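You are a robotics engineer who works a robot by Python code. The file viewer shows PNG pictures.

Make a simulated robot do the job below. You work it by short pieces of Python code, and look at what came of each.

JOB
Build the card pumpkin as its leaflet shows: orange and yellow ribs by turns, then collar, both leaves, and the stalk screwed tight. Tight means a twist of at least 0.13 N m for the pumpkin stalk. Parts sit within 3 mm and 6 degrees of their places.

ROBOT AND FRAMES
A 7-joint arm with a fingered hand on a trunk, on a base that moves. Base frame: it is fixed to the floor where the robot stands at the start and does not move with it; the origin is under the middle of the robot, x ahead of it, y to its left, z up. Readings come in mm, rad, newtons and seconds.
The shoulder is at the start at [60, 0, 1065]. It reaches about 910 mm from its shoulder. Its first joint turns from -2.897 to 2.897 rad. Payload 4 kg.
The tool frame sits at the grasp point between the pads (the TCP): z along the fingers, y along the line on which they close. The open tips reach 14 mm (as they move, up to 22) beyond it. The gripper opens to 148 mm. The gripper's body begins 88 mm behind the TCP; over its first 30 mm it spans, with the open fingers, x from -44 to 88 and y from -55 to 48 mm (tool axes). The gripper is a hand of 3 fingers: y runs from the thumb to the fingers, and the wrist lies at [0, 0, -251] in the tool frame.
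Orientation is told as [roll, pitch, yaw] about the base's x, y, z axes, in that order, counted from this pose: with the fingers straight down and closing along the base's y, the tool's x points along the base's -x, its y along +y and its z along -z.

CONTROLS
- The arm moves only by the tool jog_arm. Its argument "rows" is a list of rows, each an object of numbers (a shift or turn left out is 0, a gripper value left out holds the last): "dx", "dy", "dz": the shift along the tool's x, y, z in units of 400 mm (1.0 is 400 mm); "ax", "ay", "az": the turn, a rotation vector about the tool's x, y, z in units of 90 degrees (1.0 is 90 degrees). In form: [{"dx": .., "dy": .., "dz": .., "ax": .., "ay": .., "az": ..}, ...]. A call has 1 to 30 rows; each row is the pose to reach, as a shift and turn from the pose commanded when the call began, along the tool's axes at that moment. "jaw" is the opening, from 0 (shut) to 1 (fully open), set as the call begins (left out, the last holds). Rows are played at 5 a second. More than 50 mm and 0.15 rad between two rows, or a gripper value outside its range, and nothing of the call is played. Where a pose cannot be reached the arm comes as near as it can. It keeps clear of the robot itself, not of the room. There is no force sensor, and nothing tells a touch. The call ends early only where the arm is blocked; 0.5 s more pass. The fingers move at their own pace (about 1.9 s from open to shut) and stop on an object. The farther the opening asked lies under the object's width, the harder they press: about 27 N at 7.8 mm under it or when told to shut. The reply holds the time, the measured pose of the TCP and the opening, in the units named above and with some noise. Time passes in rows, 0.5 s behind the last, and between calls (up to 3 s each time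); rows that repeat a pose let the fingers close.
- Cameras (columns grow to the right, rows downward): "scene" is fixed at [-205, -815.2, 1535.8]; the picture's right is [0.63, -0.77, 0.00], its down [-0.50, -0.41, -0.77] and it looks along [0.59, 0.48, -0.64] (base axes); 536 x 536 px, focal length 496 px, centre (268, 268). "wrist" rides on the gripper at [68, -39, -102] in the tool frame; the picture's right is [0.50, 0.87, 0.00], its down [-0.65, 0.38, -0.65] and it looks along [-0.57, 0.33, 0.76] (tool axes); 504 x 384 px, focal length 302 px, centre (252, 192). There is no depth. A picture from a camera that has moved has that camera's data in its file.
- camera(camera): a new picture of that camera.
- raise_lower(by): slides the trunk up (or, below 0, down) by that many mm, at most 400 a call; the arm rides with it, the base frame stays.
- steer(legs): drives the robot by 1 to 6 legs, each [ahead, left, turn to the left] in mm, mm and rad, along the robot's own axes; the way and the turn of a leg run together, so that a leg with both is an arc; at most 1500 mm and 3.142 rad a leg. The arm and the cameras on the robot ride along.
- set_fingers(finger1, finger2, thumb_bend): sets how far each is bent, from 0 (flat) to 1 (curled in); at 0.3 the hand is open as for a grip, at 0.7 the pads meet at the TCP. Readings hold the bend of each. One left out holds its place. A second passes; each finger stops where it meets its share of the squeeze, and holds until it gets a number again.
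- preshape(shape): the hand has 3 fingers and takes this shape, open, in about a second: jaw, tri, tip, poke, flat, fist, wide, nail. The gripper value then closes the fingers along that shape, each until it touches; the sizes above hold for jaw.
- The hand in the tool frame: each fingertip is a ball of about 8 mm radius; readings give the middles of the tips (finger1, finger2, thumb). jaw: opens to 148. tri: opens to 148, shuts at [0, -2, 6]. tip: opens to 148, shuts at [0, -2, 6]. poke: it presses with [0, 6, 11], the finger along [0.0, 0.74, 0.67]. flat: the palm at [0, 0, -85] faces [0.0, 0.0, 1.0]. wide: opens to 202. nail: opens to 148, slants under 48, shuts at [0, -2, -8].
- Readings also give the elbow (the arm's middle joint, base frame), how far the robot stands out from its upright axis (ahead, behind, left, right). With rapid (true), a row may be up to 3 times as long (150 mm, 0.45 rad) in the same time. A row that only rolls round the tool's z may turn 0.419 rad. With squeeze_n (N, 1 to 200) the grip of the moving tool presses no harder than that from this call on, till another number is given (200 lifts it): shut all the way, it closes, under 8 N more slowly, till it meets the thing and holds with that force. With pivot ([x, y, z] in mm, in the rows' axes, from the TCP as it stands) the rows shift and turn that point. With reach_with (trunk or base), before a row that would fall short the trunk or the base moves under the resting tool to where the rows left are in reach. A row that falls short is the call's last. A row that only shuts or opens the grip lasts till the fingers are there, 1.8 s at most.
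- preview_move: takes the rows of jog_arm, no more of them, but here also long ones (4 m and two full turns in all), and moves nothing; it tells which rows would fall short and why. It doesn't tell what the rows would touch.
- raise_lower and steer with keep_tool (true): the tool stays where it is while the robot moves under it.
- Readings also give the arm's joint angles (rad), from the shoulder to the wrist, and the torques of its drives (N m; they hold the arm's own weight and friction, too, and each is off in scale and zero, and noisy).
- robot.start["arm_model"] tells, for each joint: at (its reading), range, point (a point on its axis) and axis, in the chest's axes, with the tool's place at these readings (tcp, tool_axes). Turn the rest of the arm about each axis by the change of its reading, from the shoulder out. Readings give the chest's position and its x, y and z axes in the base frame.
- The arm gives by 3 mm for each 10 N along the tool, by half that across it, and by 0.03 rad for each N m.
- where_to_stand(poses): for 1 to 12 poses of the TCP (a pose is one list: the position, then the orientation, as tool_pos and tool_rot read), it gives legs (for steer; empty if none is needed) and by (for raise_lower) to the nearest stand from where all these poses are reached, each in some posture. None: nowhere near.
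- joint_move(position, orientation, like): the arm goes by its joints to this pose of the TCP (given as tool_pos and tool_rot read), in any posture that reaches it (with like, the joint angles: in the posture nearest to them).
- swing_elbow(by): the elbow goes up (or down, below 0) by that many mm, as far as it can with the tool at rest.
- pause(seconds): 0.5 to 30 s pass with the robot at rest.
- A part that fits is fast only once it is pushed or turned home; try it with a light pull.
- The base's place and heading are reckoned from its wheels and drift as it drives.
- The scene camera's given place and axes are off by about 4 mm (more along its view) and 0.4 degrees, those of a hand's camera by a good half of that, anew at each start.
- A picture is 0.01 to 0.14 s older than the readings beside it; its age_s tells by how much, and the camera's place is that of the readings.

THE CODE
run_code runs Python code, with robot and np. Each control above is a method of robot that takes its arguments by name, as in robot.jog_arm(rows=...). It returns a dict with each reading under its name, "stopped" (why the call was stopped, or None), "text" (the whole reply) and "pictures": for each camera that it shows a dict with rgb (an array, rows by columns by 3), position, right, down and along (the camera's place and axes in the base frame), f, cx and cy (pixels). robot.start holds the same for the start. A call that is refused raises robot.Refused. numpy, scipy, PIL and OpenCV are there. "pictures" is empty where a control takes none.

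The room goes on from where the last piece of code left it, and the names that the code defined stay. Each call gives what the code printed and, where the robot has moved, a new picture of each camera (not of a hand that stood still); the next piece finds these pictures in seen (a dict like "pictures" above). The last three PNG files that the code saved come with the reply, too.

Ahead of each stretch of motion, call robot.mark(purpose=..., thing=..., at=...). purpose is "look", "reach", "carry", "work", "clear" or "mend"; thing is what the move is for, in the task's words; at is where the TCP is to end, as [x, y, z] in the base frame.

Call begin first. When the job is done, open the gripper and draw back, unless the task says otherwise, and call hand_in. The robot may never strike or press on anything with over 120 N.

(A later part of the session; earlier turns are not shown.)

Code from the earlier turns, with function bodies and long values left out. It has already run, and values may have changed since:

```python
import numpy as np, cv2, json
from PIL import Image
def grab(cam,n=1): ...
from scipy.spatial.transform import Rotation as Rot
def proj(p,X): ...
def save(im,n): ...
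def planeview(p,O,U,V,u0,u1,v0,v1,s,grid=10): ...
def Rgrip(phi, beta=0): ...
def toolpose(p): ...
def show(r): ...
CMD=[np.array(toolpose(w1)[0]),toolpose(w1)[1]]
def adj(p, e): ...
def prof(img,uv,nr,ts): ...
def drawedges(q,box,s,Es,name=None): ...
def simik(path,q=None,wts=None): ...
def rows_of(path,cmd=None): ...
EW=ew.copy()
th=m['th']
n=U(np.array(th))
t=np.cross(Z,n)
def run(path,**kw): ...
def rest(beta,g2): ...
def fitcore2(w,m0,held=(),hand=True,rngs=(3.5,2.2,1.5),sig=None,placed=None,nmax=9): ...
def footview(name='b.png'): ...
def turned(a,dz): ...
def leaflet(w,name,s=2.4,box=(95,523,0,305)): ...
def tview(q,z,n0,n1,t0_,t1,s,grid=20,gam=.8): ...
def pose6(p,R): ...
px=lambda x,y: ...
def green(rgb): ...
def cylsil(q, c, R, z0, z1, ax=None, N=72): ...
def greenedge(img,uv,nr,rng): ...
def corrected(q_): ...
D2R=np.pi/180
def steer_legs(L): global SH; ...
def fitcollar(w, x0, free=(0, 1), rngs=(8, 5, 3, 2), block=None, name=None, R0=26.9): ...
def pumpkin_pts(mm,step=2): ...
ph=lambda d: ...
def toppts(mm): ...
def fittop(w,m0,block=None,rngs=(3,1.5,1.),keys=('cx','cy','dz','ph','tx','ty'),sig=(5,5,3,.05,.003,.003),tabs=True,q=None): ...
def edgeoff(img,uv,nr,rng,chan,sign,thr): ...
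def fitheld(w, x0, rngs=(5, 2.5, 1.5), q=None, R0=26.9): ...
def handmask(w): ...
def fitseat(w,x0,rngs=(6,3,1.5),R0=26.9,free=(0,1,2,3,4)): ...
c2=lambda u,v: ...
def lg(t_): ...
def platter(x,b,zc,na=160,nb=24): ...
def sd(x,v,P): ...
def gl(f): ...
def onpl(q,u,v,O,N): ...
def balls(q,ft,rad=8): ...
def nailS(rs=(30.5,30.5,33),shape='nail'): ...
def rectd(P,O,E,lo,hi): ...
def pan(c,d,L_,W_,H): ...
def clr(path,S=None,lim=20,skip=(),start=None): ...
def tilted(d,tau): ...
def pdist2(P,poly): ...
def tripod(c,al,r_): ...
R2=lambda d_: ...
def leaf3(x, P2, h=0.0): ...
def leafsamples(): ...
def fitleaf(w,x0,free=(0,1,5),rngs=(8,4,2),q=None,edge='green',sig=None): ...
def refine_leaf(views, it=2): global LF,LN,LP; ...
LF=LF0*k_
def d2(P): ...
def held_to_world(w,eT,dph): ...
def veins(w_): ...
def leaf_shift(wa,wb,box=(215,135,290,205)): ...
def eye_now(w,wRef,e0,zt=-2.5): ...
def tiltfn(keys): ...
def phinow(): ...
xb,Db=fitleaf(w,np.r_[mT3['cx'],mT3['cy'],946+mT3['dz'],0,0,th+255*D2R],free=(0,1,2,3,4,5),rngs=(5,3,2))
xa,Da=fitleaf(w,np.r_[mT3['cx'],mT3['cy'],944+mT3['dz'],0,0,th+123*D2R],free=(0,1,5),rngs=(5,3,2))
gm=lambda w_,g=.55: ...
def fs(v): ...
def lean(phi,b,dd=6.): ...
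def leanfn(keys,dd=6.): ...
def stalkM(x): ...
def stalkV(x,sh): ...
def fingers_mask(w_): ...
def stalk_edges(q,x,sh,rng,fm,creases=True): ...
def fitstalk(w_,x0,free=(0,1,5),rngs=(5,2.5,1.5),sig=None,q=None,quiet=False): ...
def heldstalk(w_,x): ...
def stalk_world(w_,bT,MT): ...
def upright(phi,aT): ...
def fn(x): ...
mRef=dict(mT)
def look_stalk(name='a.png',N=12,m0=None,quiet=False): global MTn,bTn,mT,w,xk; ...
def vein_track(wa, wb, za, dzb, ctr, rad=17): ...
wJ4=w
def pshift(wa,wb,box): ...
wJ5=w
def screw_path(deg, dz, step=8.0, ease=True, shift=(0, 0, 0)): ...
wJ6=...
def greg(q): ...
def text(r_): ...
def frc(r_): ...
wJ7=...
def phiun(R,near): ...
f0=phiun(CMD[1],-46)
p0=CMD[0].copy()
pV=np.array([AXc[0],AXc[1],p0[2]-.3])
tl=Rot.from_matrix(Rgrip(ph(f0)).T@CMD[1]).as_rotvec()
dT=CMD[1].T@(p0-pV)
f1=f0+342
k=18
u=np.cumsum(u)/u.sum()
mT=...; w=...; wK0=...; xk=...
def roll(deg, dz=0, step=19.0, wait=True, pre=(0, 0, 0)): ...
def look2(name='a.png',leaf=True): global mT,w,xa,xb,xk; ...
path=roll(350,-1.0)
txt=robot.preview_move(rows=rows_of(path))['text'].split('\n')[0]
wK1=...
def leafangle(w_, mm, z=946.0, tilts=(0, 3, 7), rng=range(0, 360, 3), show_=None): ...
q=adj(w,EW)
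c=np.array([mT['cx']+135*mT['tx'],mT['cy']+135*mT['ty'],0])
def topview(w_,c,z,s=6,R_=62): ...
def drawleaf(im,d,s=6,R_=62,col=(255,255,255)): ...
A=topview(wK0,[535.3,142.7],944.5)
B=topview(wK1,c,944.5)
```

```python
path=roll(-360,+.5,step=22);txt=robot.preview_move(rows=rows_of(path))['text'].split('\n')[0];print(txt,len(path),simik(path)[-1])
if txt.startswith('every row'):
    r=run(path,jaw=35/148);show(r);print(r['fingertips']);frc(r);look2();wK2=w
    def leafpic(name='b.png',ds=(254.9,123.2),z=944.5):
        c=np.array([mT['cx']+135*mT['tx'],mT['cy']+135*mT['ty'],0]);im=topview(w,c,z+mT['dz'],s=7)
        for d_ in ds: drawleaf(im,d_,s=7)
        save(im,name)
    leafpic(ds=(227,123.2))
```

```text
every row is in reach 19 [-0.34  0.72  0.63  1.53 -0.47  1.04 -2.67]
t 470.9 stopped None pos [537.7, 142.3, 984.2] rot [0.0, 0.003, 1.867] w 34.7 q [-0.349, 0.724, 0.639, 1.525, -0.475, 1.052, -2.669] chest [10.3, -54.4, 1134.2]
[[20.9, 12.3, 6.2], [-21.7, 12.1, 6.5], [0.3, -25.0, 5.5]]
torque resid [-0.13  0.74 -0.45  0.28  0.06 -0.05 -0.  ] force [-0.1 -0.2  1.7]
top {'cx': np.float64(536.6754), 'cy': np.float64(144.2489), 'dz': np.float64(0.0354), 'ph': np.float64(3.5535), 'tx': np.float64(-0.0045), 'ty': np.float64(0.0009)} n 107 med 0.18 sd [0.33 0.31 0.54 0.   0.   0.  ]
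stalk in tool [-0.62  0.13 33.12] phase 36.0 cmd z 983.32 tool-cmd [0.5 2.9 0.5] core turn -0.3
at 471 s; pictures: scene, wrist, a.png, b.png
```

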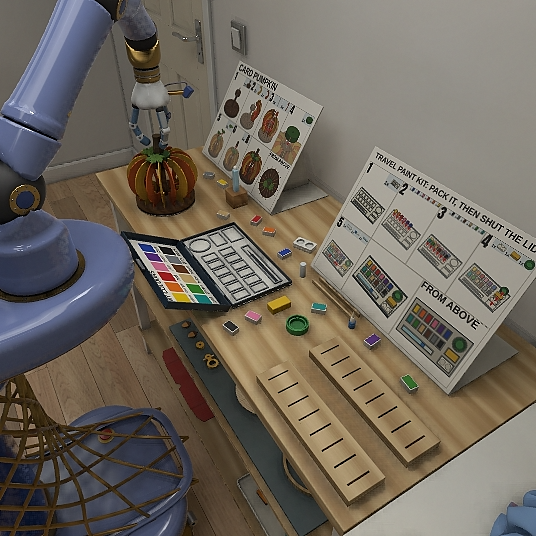

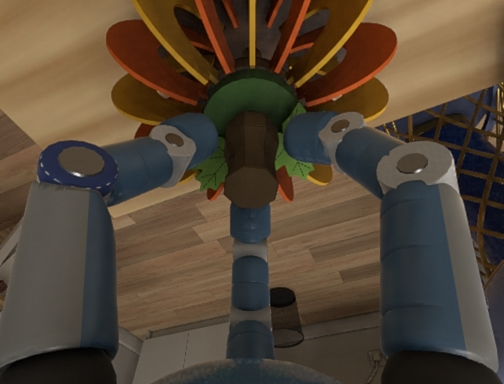

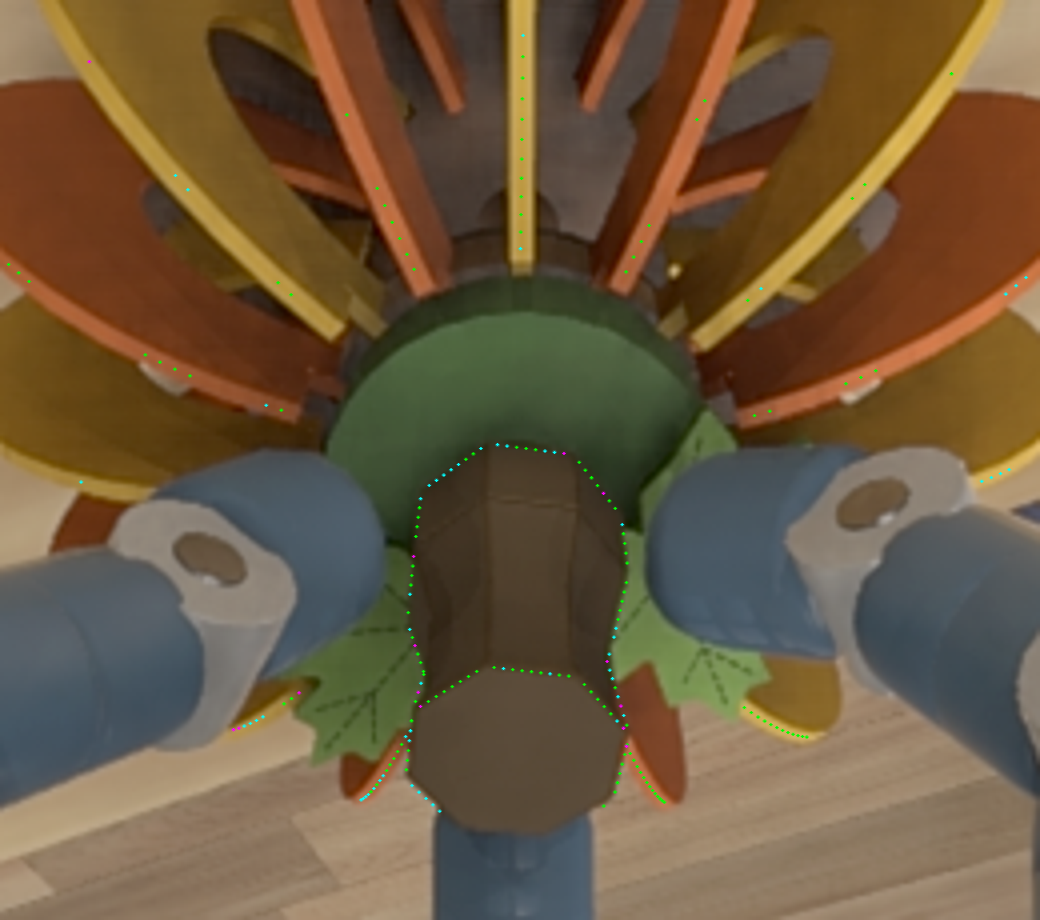

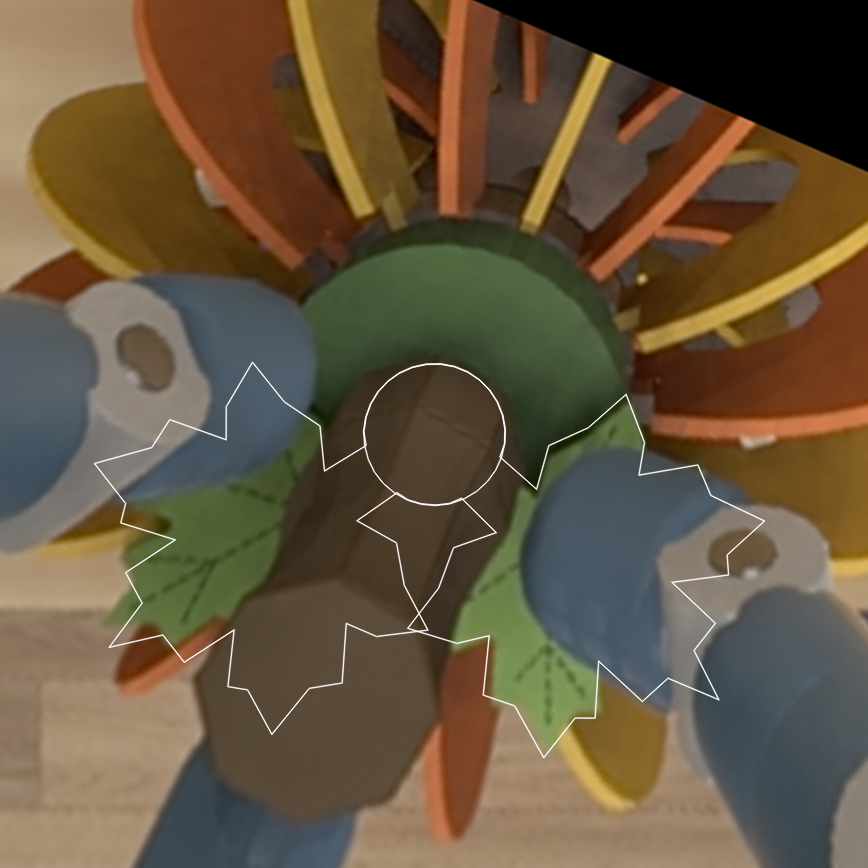

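```python
import io,contextlib
def collar_edges(q,c,rng=2.5):
    aa=np.linspace(0,2*np.pi,160,endpoint=False);u=np.c_[np.cos(aa),np.sin(aa),0*aa];X=c+26.9*u;uv=proj(q,X);nr=proj(q,c+26.9*np.c_[np.cos(aa+.01),np.sin(aa+.01),0*aa])-uv;nr=nr[:,::-1]*[1,-1]/np.linalg.norm(nr,axis=1)[:,None];nr*=np.sign(((uv-uv.mean(0))*nr).sum(1))[:,None]
    off=edgeoff(q['rgb'],uv,nr,rng,lambda c:c[...,1],-1,3);inn=prof(q['rgb'],uv,nr,np.array([-3.5]))[:,0];ok=np.isfinite(off)&(((q['position']-X)*u).sum(1)>-5)&(green(inn)>.1)&(inn[:,2]>.7*inn[:,0])&(inn[:,2]<1.15*inn[:,0])
    return u[ok],(uv+nr*off[:,None])[ok],nr[ok]
def stalk_height(w_,m0=None,zs=950.):
    with contextlib.redirect_stdout(io.StringIO()):
        mm,(E,_)=fittop(w_,{**(m0 or mRef),'tx':0,'ty':0},rngs=(5,3,1.5,1),sig=(5,5,.7,.2,.001,.001),tabs=False)
    q=adj(w_,EW);best=None
    for a in (0,11,22,33):
        x_,D_=fitstalk(w_,np.r_[mm['cx'],mm['cy'],zs+mm['dz'],0,0,th+a*D2R],free=(0,1,2,5),quiet=True);c_s=np.sum(np.abs(D_[1])<.5)
        if best is None or c_s>best[0]: best=(c_s,x_)
    x_=best[1];ax=np.array([mm['cx']+135*mm['tx'],mm['cy']+135*mm['ty']]);e=q['position'][:2]-ax;e/=np.linalg.norm(e)
    # slide the stalk's mid point along its line of sight onto the core's axis
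    mid=x_[:3]+[0,0,22];d=mid-q['position'];k=((ax-q['position'][:2])@e)/(d[:2]@e);z_ax=(q['position']+d*k)[2]-22
    return round(x_[2]-mm['dz'],2),round(z_ax-mm['dz'],2),round(mm['dz'],2),round(np.degrees(x_[5]-th)%45,1)
for nm,w_ in (('J4',wJ4),('J5',wJ5),('J6',wJ6),('J7',wJ7),('K0',wK0),('K1',wK1),('K2',wK2)): print(nm,stalk_height(w_))
sc=grab('scene',16);save(np.hstack([np.array(Image.fromarray(gm(s_,.7)).crop((135,120,185,175)).resize((800,880),Image.BICUBIC)) for s_ in (sc,)]),'a.png')
```

```text
J4 (np.float64(952.94), np.float64(953.05), np.float64(-1.24), np.float64(3.0))
J5 (np.float64(952.01), np.float64(951.96), np.float64(-1.03), np.float64(1.7))
J6 (np.float64(951.92), np.float64(951.5), np.float64(-0.8), np.float64(5.6))
J7 (np.float64(951.99), np.float64(951.22), np.float64(-1.36), np.float64(5.1))
K0 (np.float64(952.14), np.float64(950.77), np.float64(-0.39), np.float64(5.0))
K1 (np.float64(950.81), np.float64(949.76), np.float64(-0.11), np.float64(36.8))
K2 (np.float64(950.7), np.float64(950.41), np.float64(0.01), np.float64(36.0))
at 471 s; pictures: a.png
```

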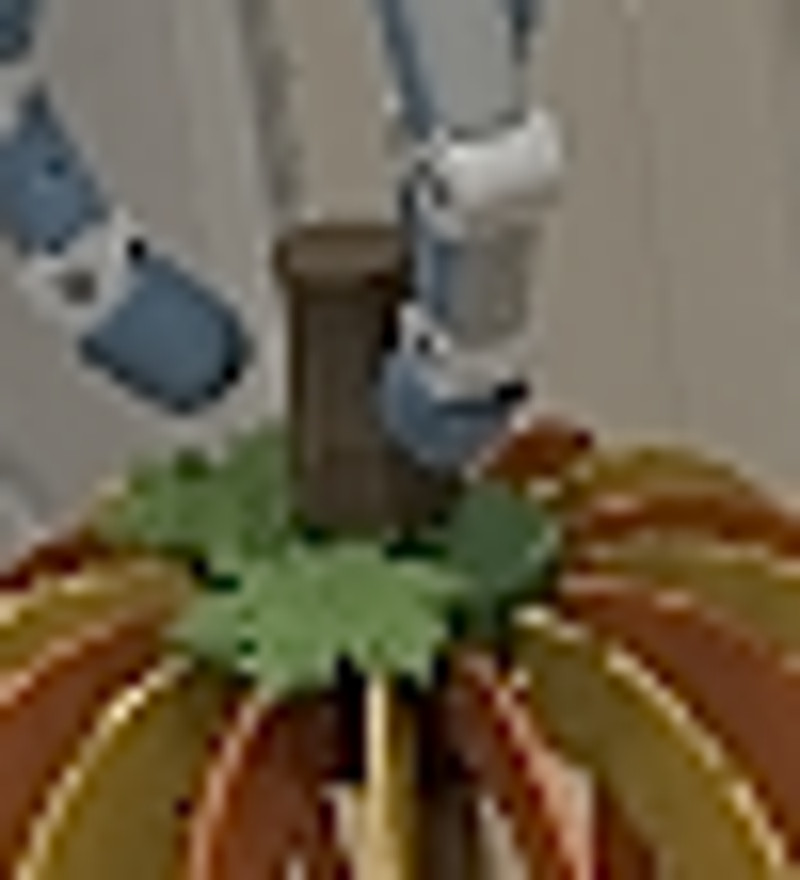

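```python
def stroke(deg=355,dz=-.3,up=1.5,sq=8,step=19.):
    p0=CMD[0].copy()+[0,0,up];k=int(np.ceil(abs(deg)/step))+1;u=np.ones(k);u[0]=u[-1]=.5;u=np.cumsum(u)/u.sum()
    path=([(p0,CMD[1].copy())] if up else [])+[(p0,CMD[1].copy())]+[(p0+[0,0,dz*s_],CMD[1]@Rot.from_rotvec([0,0,deg*s_*D2R]).as_matrix()) for s_ in u]
    txt=robot.preview_move(rows=rows_of(path))['text'].split('\n')[0]
    if not txt.startswith('every row'): print(txt);return None
    r=run(path,jaw=0,squeeze_n=sq);show(r);print(r['fingertips']);frc(r);return r
r=stroke(355,dz=-.5,up=1.5)
if r: look2();wK3=w;print(stalk_height(w));leafpic(ds=(227,120.5))
```

```text
t 475.7 stopped None pos [538.1, 142.1, 984.2] rot [0.0, 0.002, 1.944] w 16.6 q [-1.264, 0.761, -0.75, 1.527, 0.562, 1.077, 2.812] chest [10.7, -54.3, 1135.0]
[[13.6, 7.6, 5.8], [-15.9, 8.6, 5.7], [-0.3, -16.4, 6.4]]
torque resid [-1.2  -0.1   0.49 -0.03  0.09  0.91  0.04] force [ 3.4 -0.5 -1.6]
top {'cx': np.float64(539.276), 'cy': np.float64(141.9684), 'dz': np.float64(-0.425), 'ph': np.float64(3.5236), 'tx': np.float64(-0.0056), 'ty': np.float64(0.002)} n 106 med 0.16 sd [0.33 0.29 0.51 0.   0.   0.  ]
stalk in tool [-0.08 -0.23 33.55] phase 1.2 cmd z 984.32 tool-cmd [ 2.7  0.8 -1. ] core turn -2.0
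(np.float64(950.42), np.float64(949.28), np.float64(-0.44), np.float64(1.5))
at 476 s; pictures: scene, wrist, a.png, b.png
```

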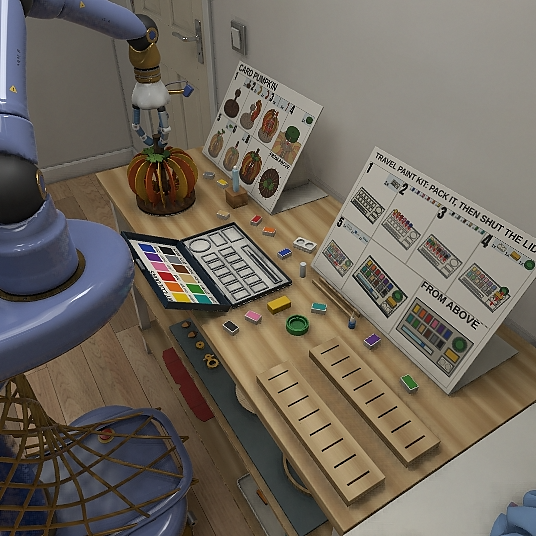

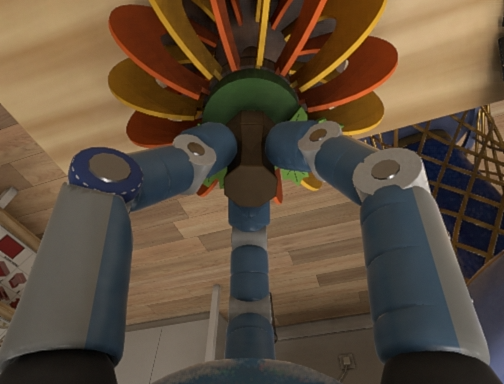

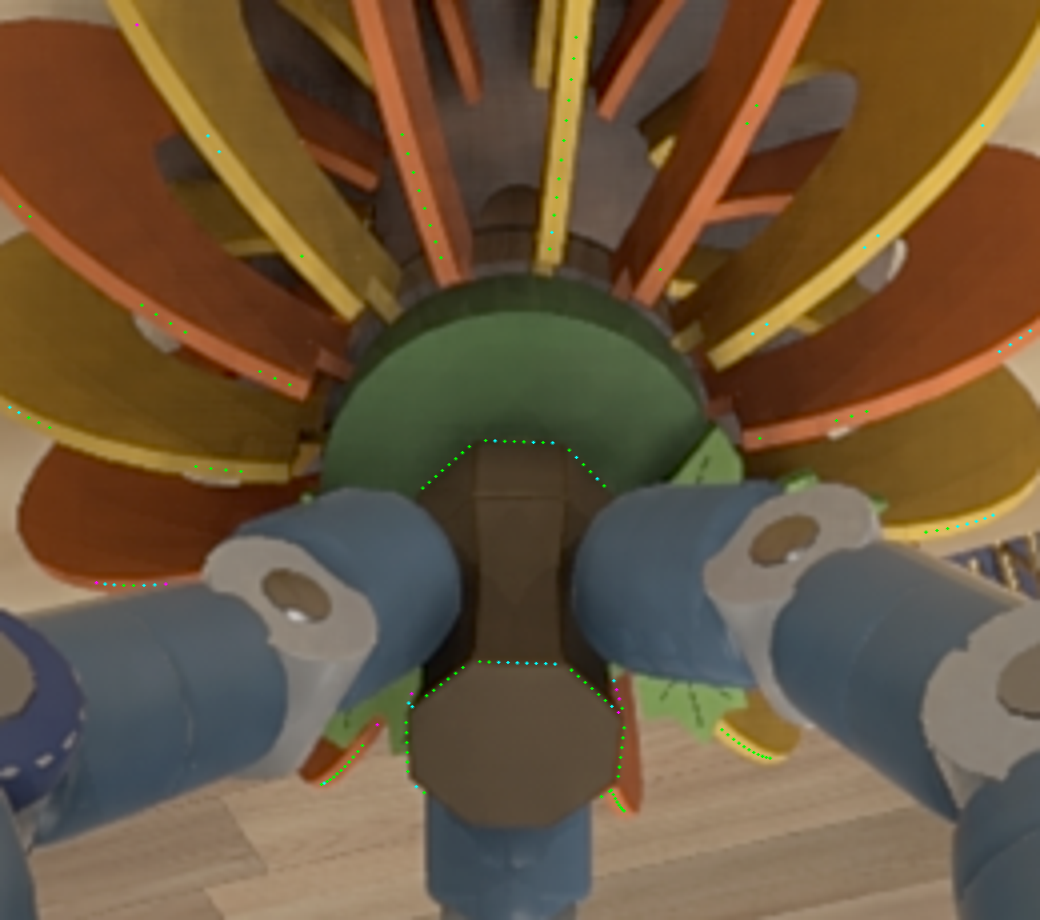

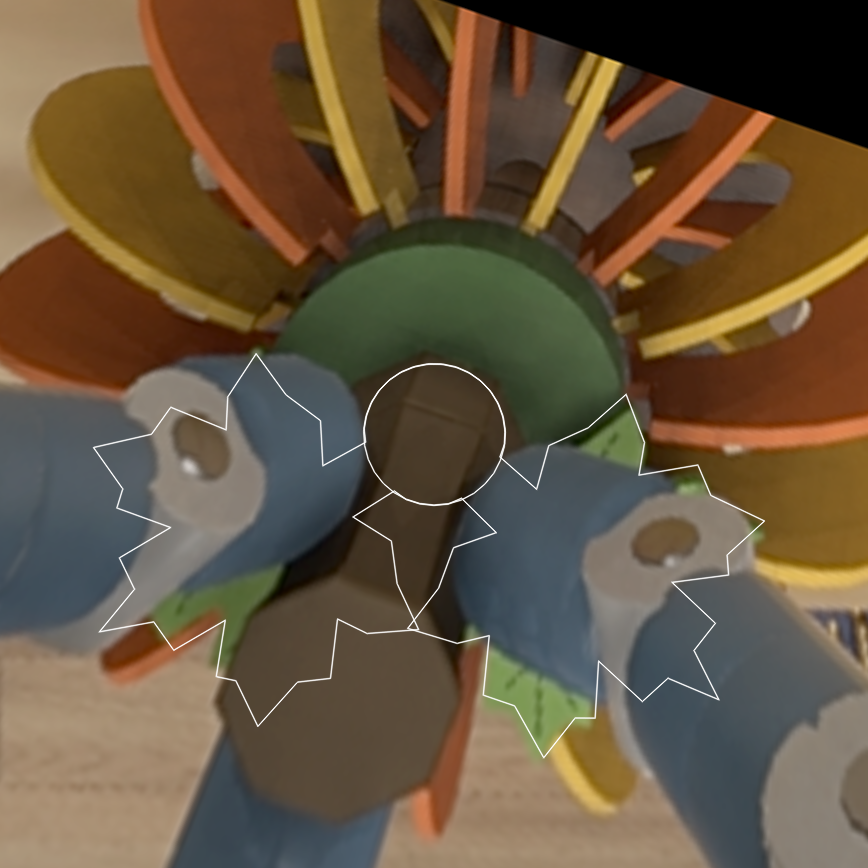

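```python
def unwind(deg=-355,dz=0.,jaw=35):
    path=roll(deg,dz,step=22);txt=robot.preview_move(rows=rows_of(path))['text'].split('\n')[0]
    if not txt.startswith('every row'): print(txt);return None
    r=run(path,jaw=jaw/148);show(r);frc(r);return r
r=unwind(-355,-.5)
if r: look2();wK4=w;print(stalk_height(w,mT));leafpic(ds=(225.5,120.5))
```

```text
t 480.9 stopped None pos [537.8, 142.5, 984.6] rot [0.003, 0.003, 1.864] w 33.6 q [-0.347, 0.728, 0.644, 1.52, -0.48, 1.059, -2.667] chest [10.3, -54.4, 1134.4]
torque resid [-0.32  0.32 -0.25 -0.04  0.1  -0.05  0.05] force [ 0.  -0.3  0.7]
top {'cx': np.float64(538.0489), 'cy': np.float64(142.1447), 'dz': np.float64(-0.8822), 'ph': np.float64(3.5432), 'tx': np.float64(-0.0043), 'ty': np.float64(0.001)} n 101 med 0.16 sd [0.33 0.31 0.54 0.   0.   0.  ]
stalk in tool [ 0.16 -0.63 34.38] phase 0.6 cmd z 983.82 tool-cmd [ 0.9  1.4 -1.1] core turn -0.9
(np.float64(949.47), np.float64(949.23), np.float64(-1.13), np.float64(0.6))
at 481 s; pictures: scene, wrist, a.png, b.png
```

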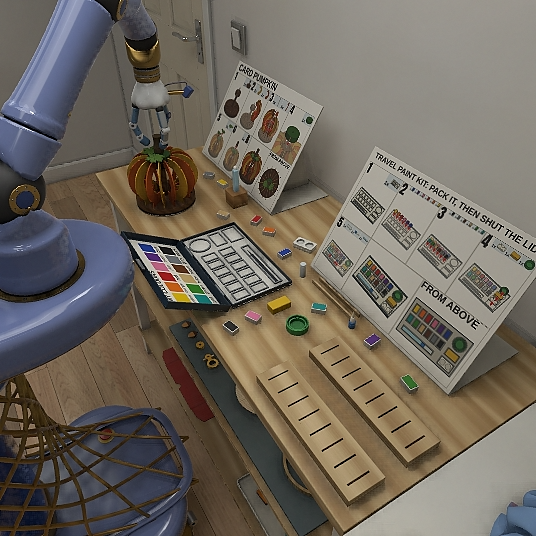

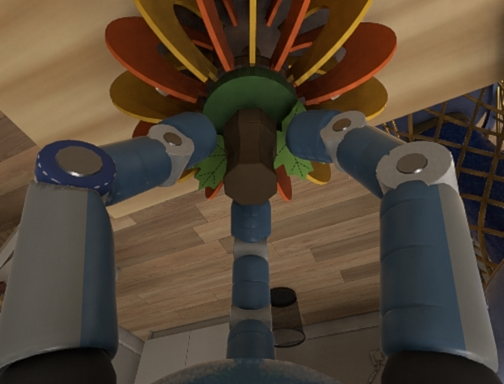

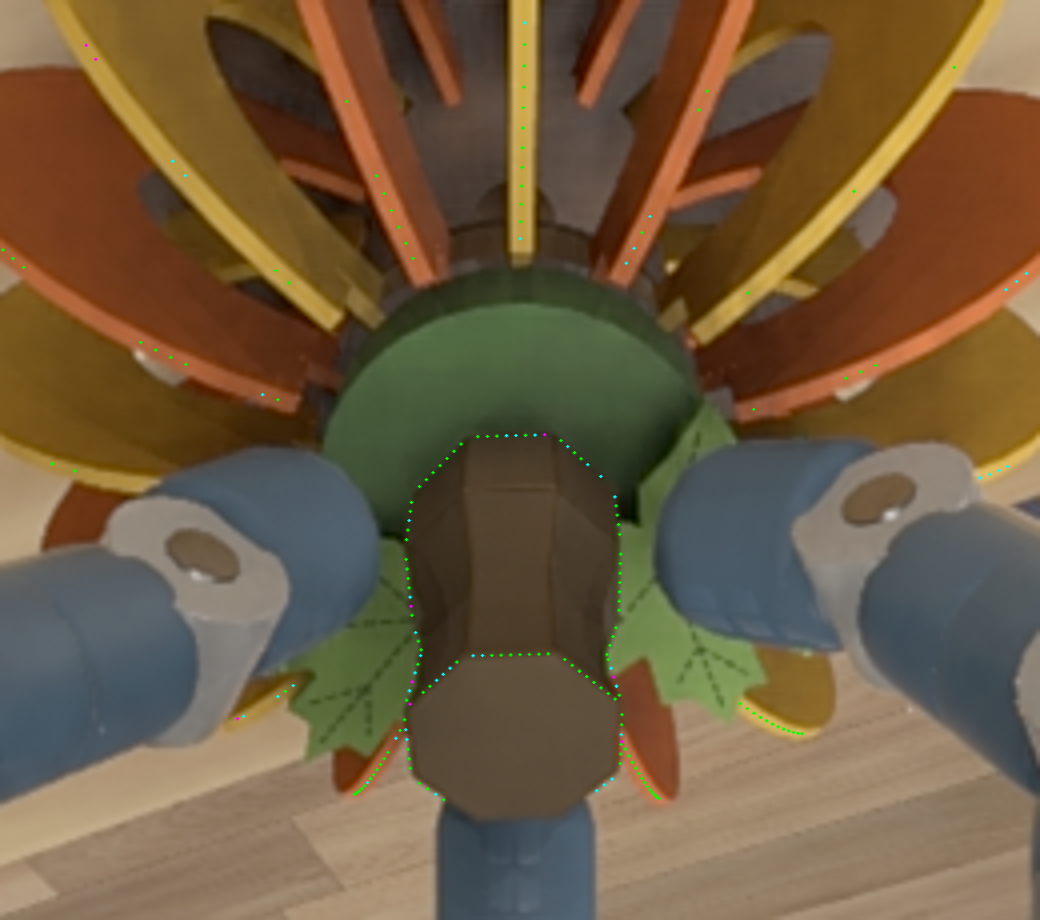

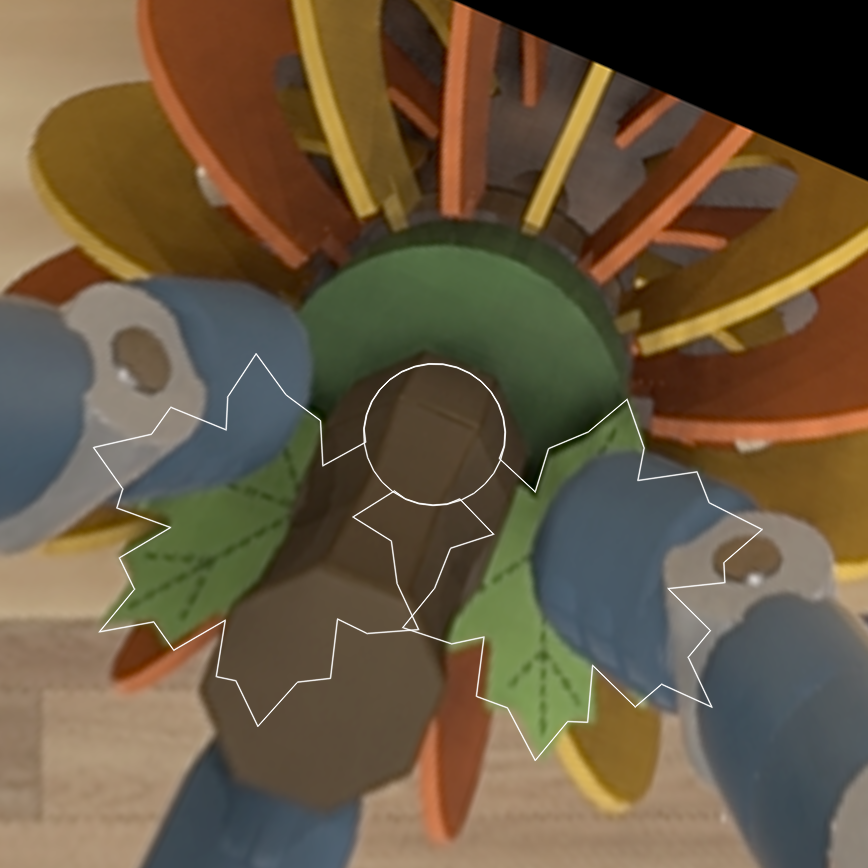

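```python
r=stroke(355,dz=-1.,up=0)
if r:
    look2('c.png');wK5=w;print(stalk_height(w,mT));e7=text(r)[6]
    if e7<.1 and abs(np.degrees(mT['ph']-mRef['ph']))<5:
        r=unwind(-355,0);look2();wK6=w;print(stalk_height(w,mT,949));leafpic(ds=(225.5,120.5))
```

```text
t 486.4 stopped None pos [537.0, 143.0, 982.1] rot [0.0, -0.005, 1.946] w 18.7 q [-1.26, 0.761, -0.749, 1.529, 0.567, 1.079, 2.803] chest [10.3, -54.4, 1134.1]
[[14.3, 8.1, 6.3], [-13.9, 7.7, 6.0], [0.1, -17.8, 5.7]]
torque resid [-0.12 -0.62  0.19 -1.1   0.23 -0.16  0.01] force [-0.8 -1.1 -1.2]
top {'cx': np.float64(537.9145), 'cy': np.float64(143.8883), 'dz': np.float64(-0.3059), 'ph': np.float64(3.5295), 'tx': np.float64(-0.0049), 'ty': np.float64(0.0009)} n 105 med 0.15 sd [0.32 0.28 0.49 0.   0.   0.  ]
stalk in tool [ 0.92 -0.91 33.57] phase 7.2 cmd z 982.82 tool-cmd [ 0.5  3.1 -0.6] core turn -1.7
(np.float64(949.08), np.float64(948.13), np.float64(-0.53), np.float64(7.2))
t 491.4 stopped None pos [535.6, 142.3, 984.0] rot [0.004, -0.002, 1.865] w 34.5 q [-0.34, 0.731, 0.651, 1.522, -0.478, 1.058, -2.669] chest [10.3, -54.5, 1134.7]
torque resid [ 0.04 -0.14 -0.25  0.1   0.11 -0.06  0.05] force [ 0.  -0.1  0. ]
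top {'cx': np.float64(537.7327), 'cy': np.float64(142.2363), 'dz': np.float64(-0.8789), 'ph': np.float64(3.5403), 'tx': np.float64(-0.0046), 'ty': np.float64(0.0022)} n 97 med 0.14 sd [0.34 0.31 0.55 0.   0.   0.  ]
stalk in tool [ 1.02 -1.08 34.17] phase 6.3 cmd z 982.82 tool-cmd [ 0.4  1.7 -0.2] core turn -1.1
(np.float64(949.68), np.float64(948.27), np.float64(-1.24), np.float64(6.3))
at 491 s; pictures: scene, wrist, c.png, a.png, b.png
```

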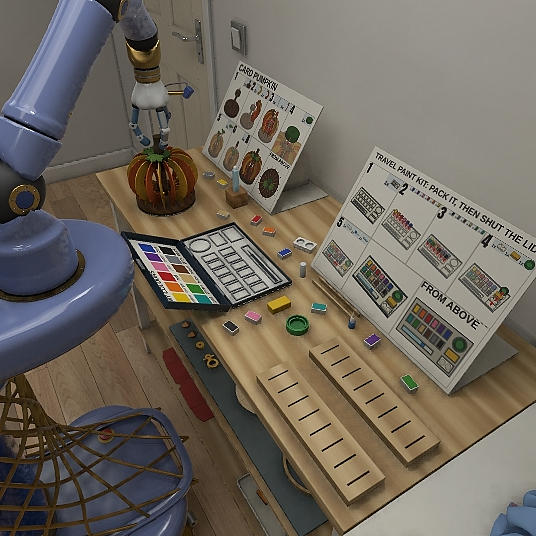

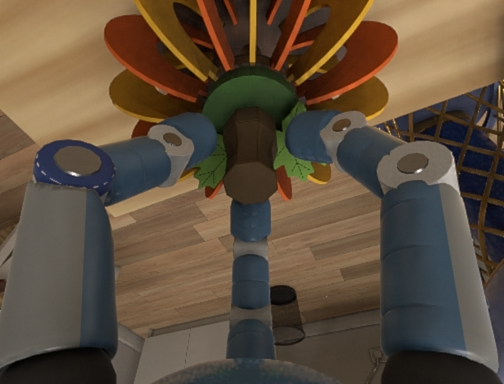

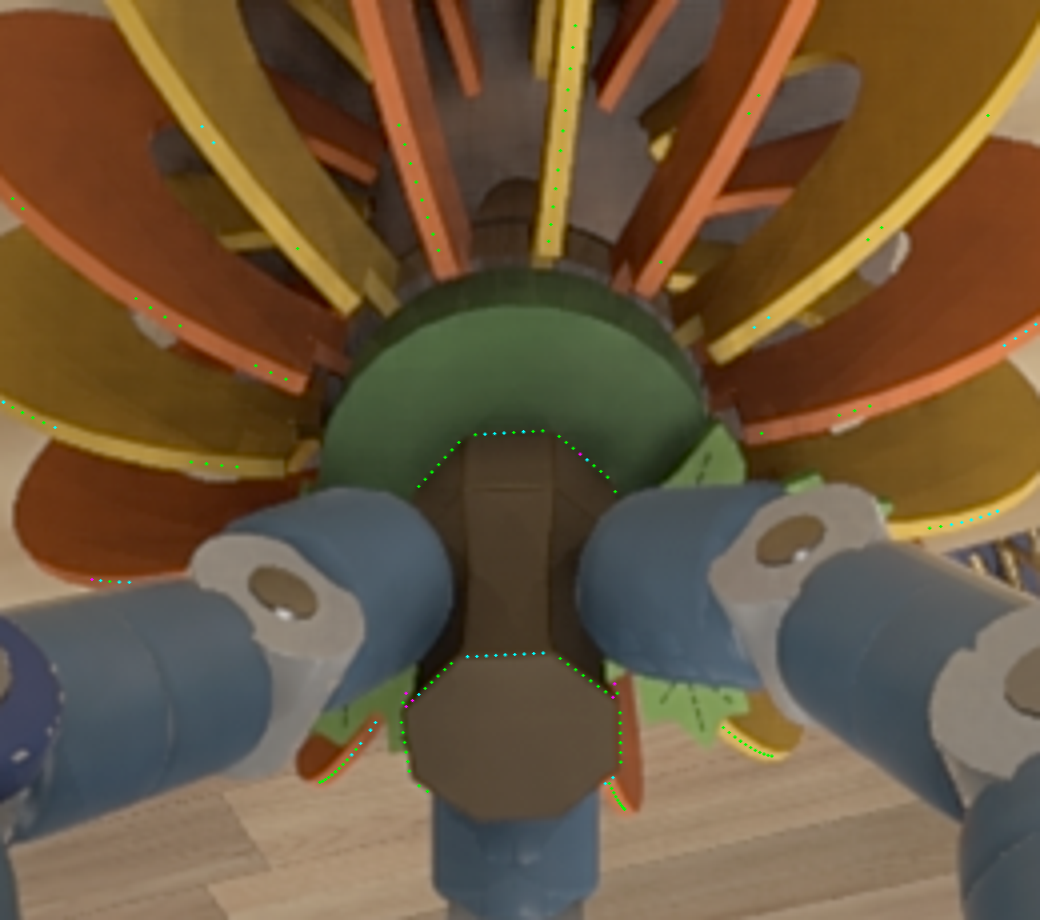

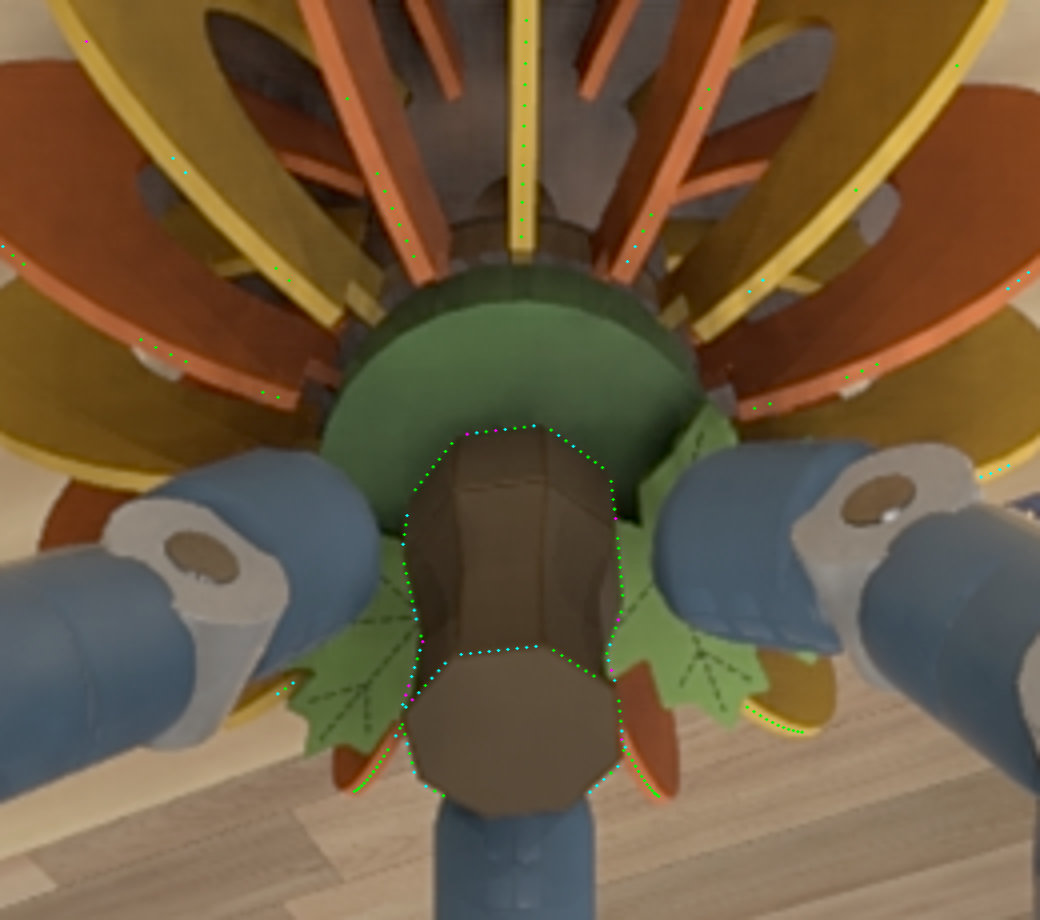

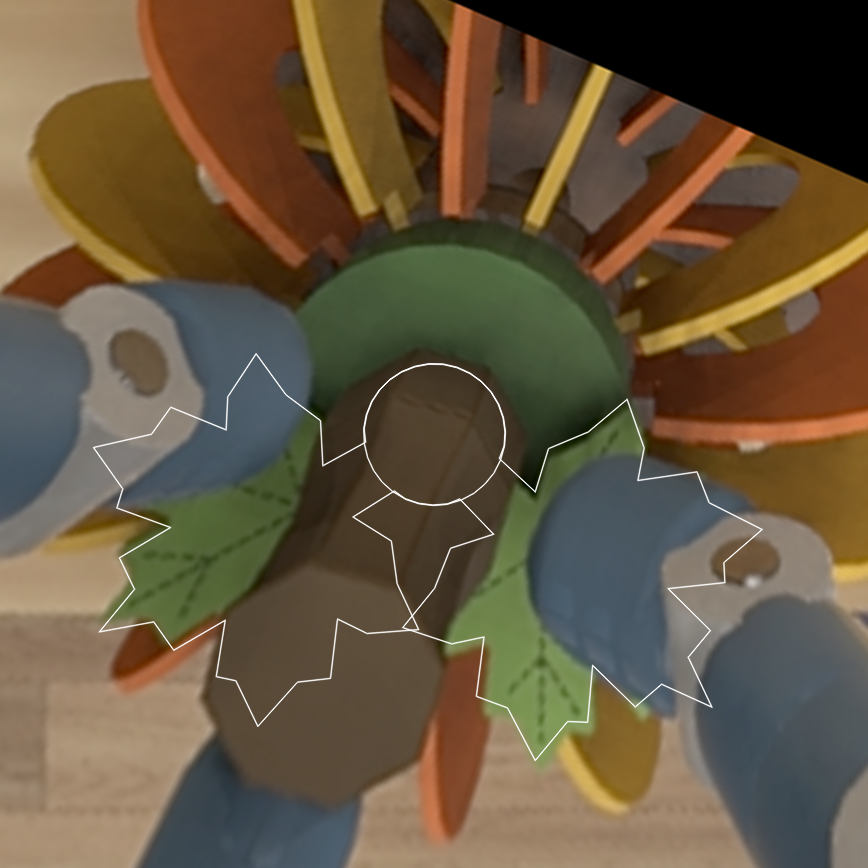

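```python
CMD0=CMD[0].copy()
def stroke(deg=355,dz=-1.,pre=(0,0,0),sq=8,step=19.):
    p0=CMD[0].copy()+np.array(pre);k=int(np.ceil(abs(deg)/step))+1;u=np.ones(k);u[0]=u[-1]=.5;u=np.cumsum(u)/u.sum()
    path=([(p0,CMD[1].copy())] if np.any(pre) else [])+[(p0,CMD[1].copy())]+[(p0+[0,0,dz*s_],CMD[1]@Rot.from_rotvec([0,0,deg*s_*D2R]).as_matrix()) for s_ in u]
    txt=robot.preview_move(rows=rows_of(path))['text'].split('\n')[0]
    if not txt.startswith('every row'): print(txt);return None
    r=run(path,jaw=0,squeeze_n=sq);show(r);print(r['fingertips']);frc(r);return r
r=stroke(355,dz=-1.1,pre=CMD[1]@[.35,-.5,0])
if r:
    look2('a.png');wK7=w;print(stalk_height(w,mT,948));leafpic(ds=(225.5,120.5))
```

```text
t 497.1 stopped None pos [536.7, 143.4, 981.8] rot [0.004, -0.004, 1.948] w 20.7 q [-1.271, 0.777, -0.77, 1.525, 0.588, 1.086, 2.789] chest [10.1, -54.3, 1135.3]
[[14.8, 8.8, 5.1], [-15.5, 6.8, 6.0], [-0.3, -16.7, 5.3]]
torque resid [ 0.77  0.19  0.02 -0.73 -0.1  -0.41  0.05] force [-1.8  0.2  0.6]
top {'cx': np.float64(538.141), 'cy': np.float64(142.1572), 'dz': np.float64(-0.6903), 'ph': np.float64(3.5316), 'tx': np.float64(-0.0051), 'ty': np.float64(0.0009)} n 102 med 0.15 sd [0.32 0.29 0.48 0.   0.   0.  ]
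stalk in tool [ 1.   -0.42 32.83] phase 38.2 cmd z 981.72 tool-cmd [ 0.6  1.9 -1. ] core turn -1.6
(np.float64(949.11), np.float64(947.76), np.float64(-0.93), np.float64(38.0))
at 497 s; pictures: scene, wrist, a.png, b.png
```

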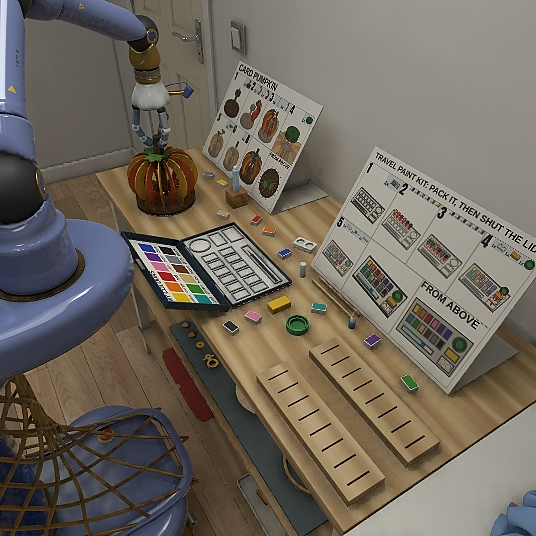

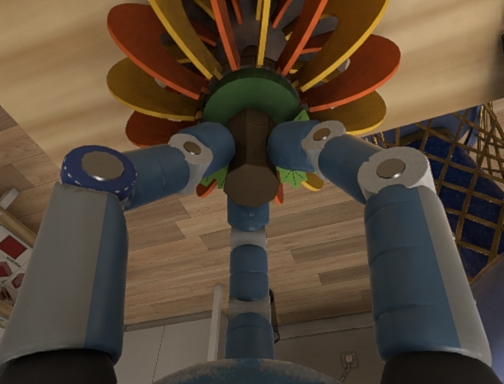

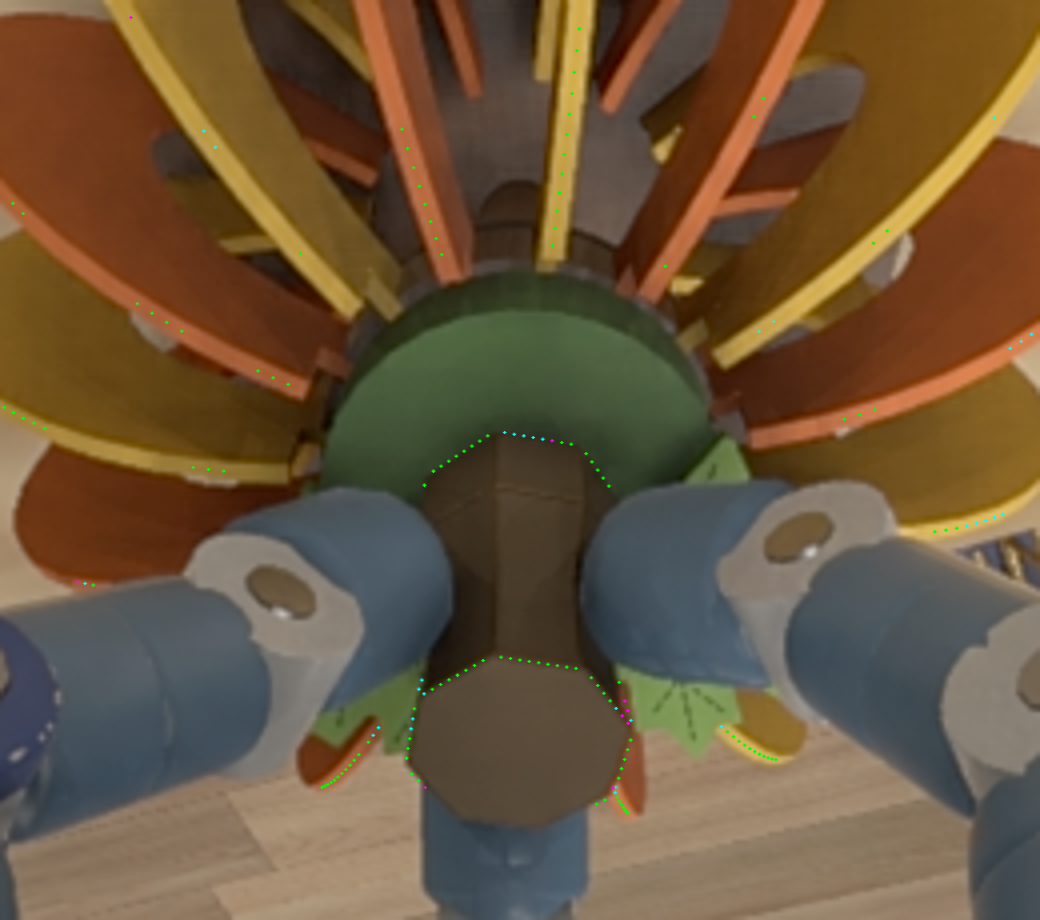

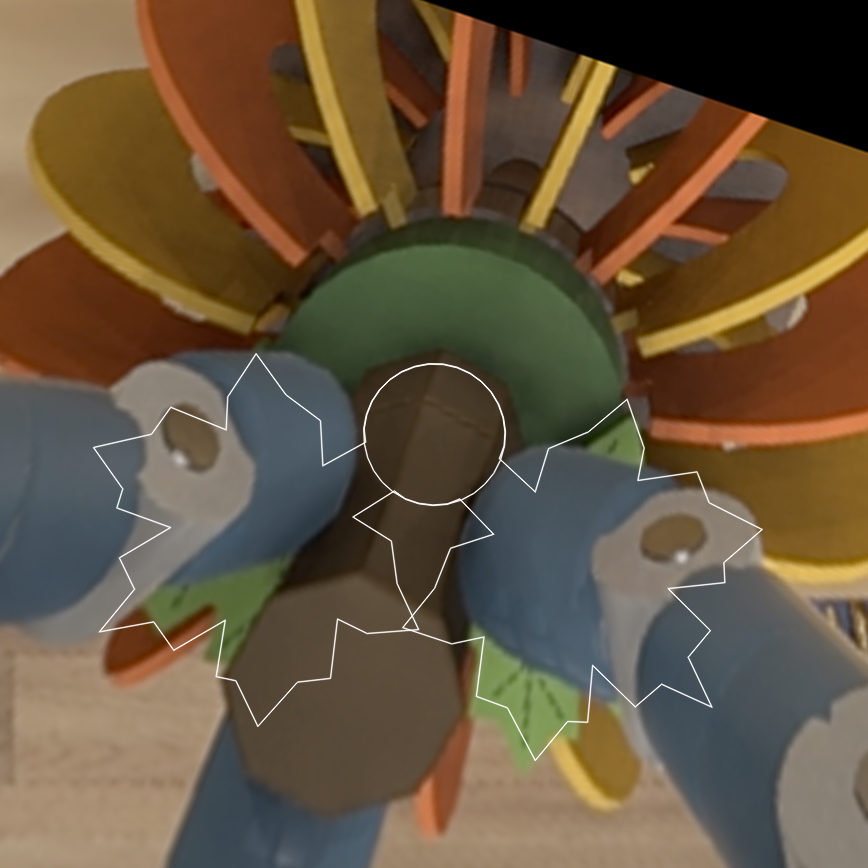

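```python
r=unwind(-355,0);look2();wK8=w;print(stalk_height(w,mT,948));leafpic(ds=(223.5,119))
def tf(w_):
    q=adj(w_,EW);return q
ims=[np.array(Image.fromarray(gm(w_,.7)).crop((200,60,310,215)).resize((440,620),Image.BICUBIC)) for w_ in (wK2,wK4,wK6,wK8)];save(np.hstack(ims),'c.png')
```

```text
t 502.2 stopped None pos [536.3, 143.4, 981.7] rot [0.001, 0.004, 1.862] w 35.8 q [-0.356, 0.724, 0.628, 1.529, -0.473, 1.044, -2.667] chest [11.0, -54.4, 1133.7]
torque resid [ 0.19 -0.18 -0.29  0.18  0.09 -0.05  0.02] force [-0.  0.  0.]
top {'cx': np.float64(537.2577), 'cy': np.float64(143.2823), 'dz': np.float64(-0.9329), 'ph': np.float64(3.5318), 'tx': np.float64(-0.0044), 'ty': np.float64(0.0001)} n 106 med 0.15 sd [0.32 0.31 0.52 0.   0.   0.  ]
stalk in tool [ 0.81 -0.57 32.5 ] phase 37.2 cmd z 981.72 tool-cmd [-0.4  2.8 -1.4] core turn -1.6
(np.float64(948.84), np.float64(947.95), np.float64(-1.01), np.float64(37.6))
at 502 s; pictures: scene, wrist, a.png, b.png, c.png
```

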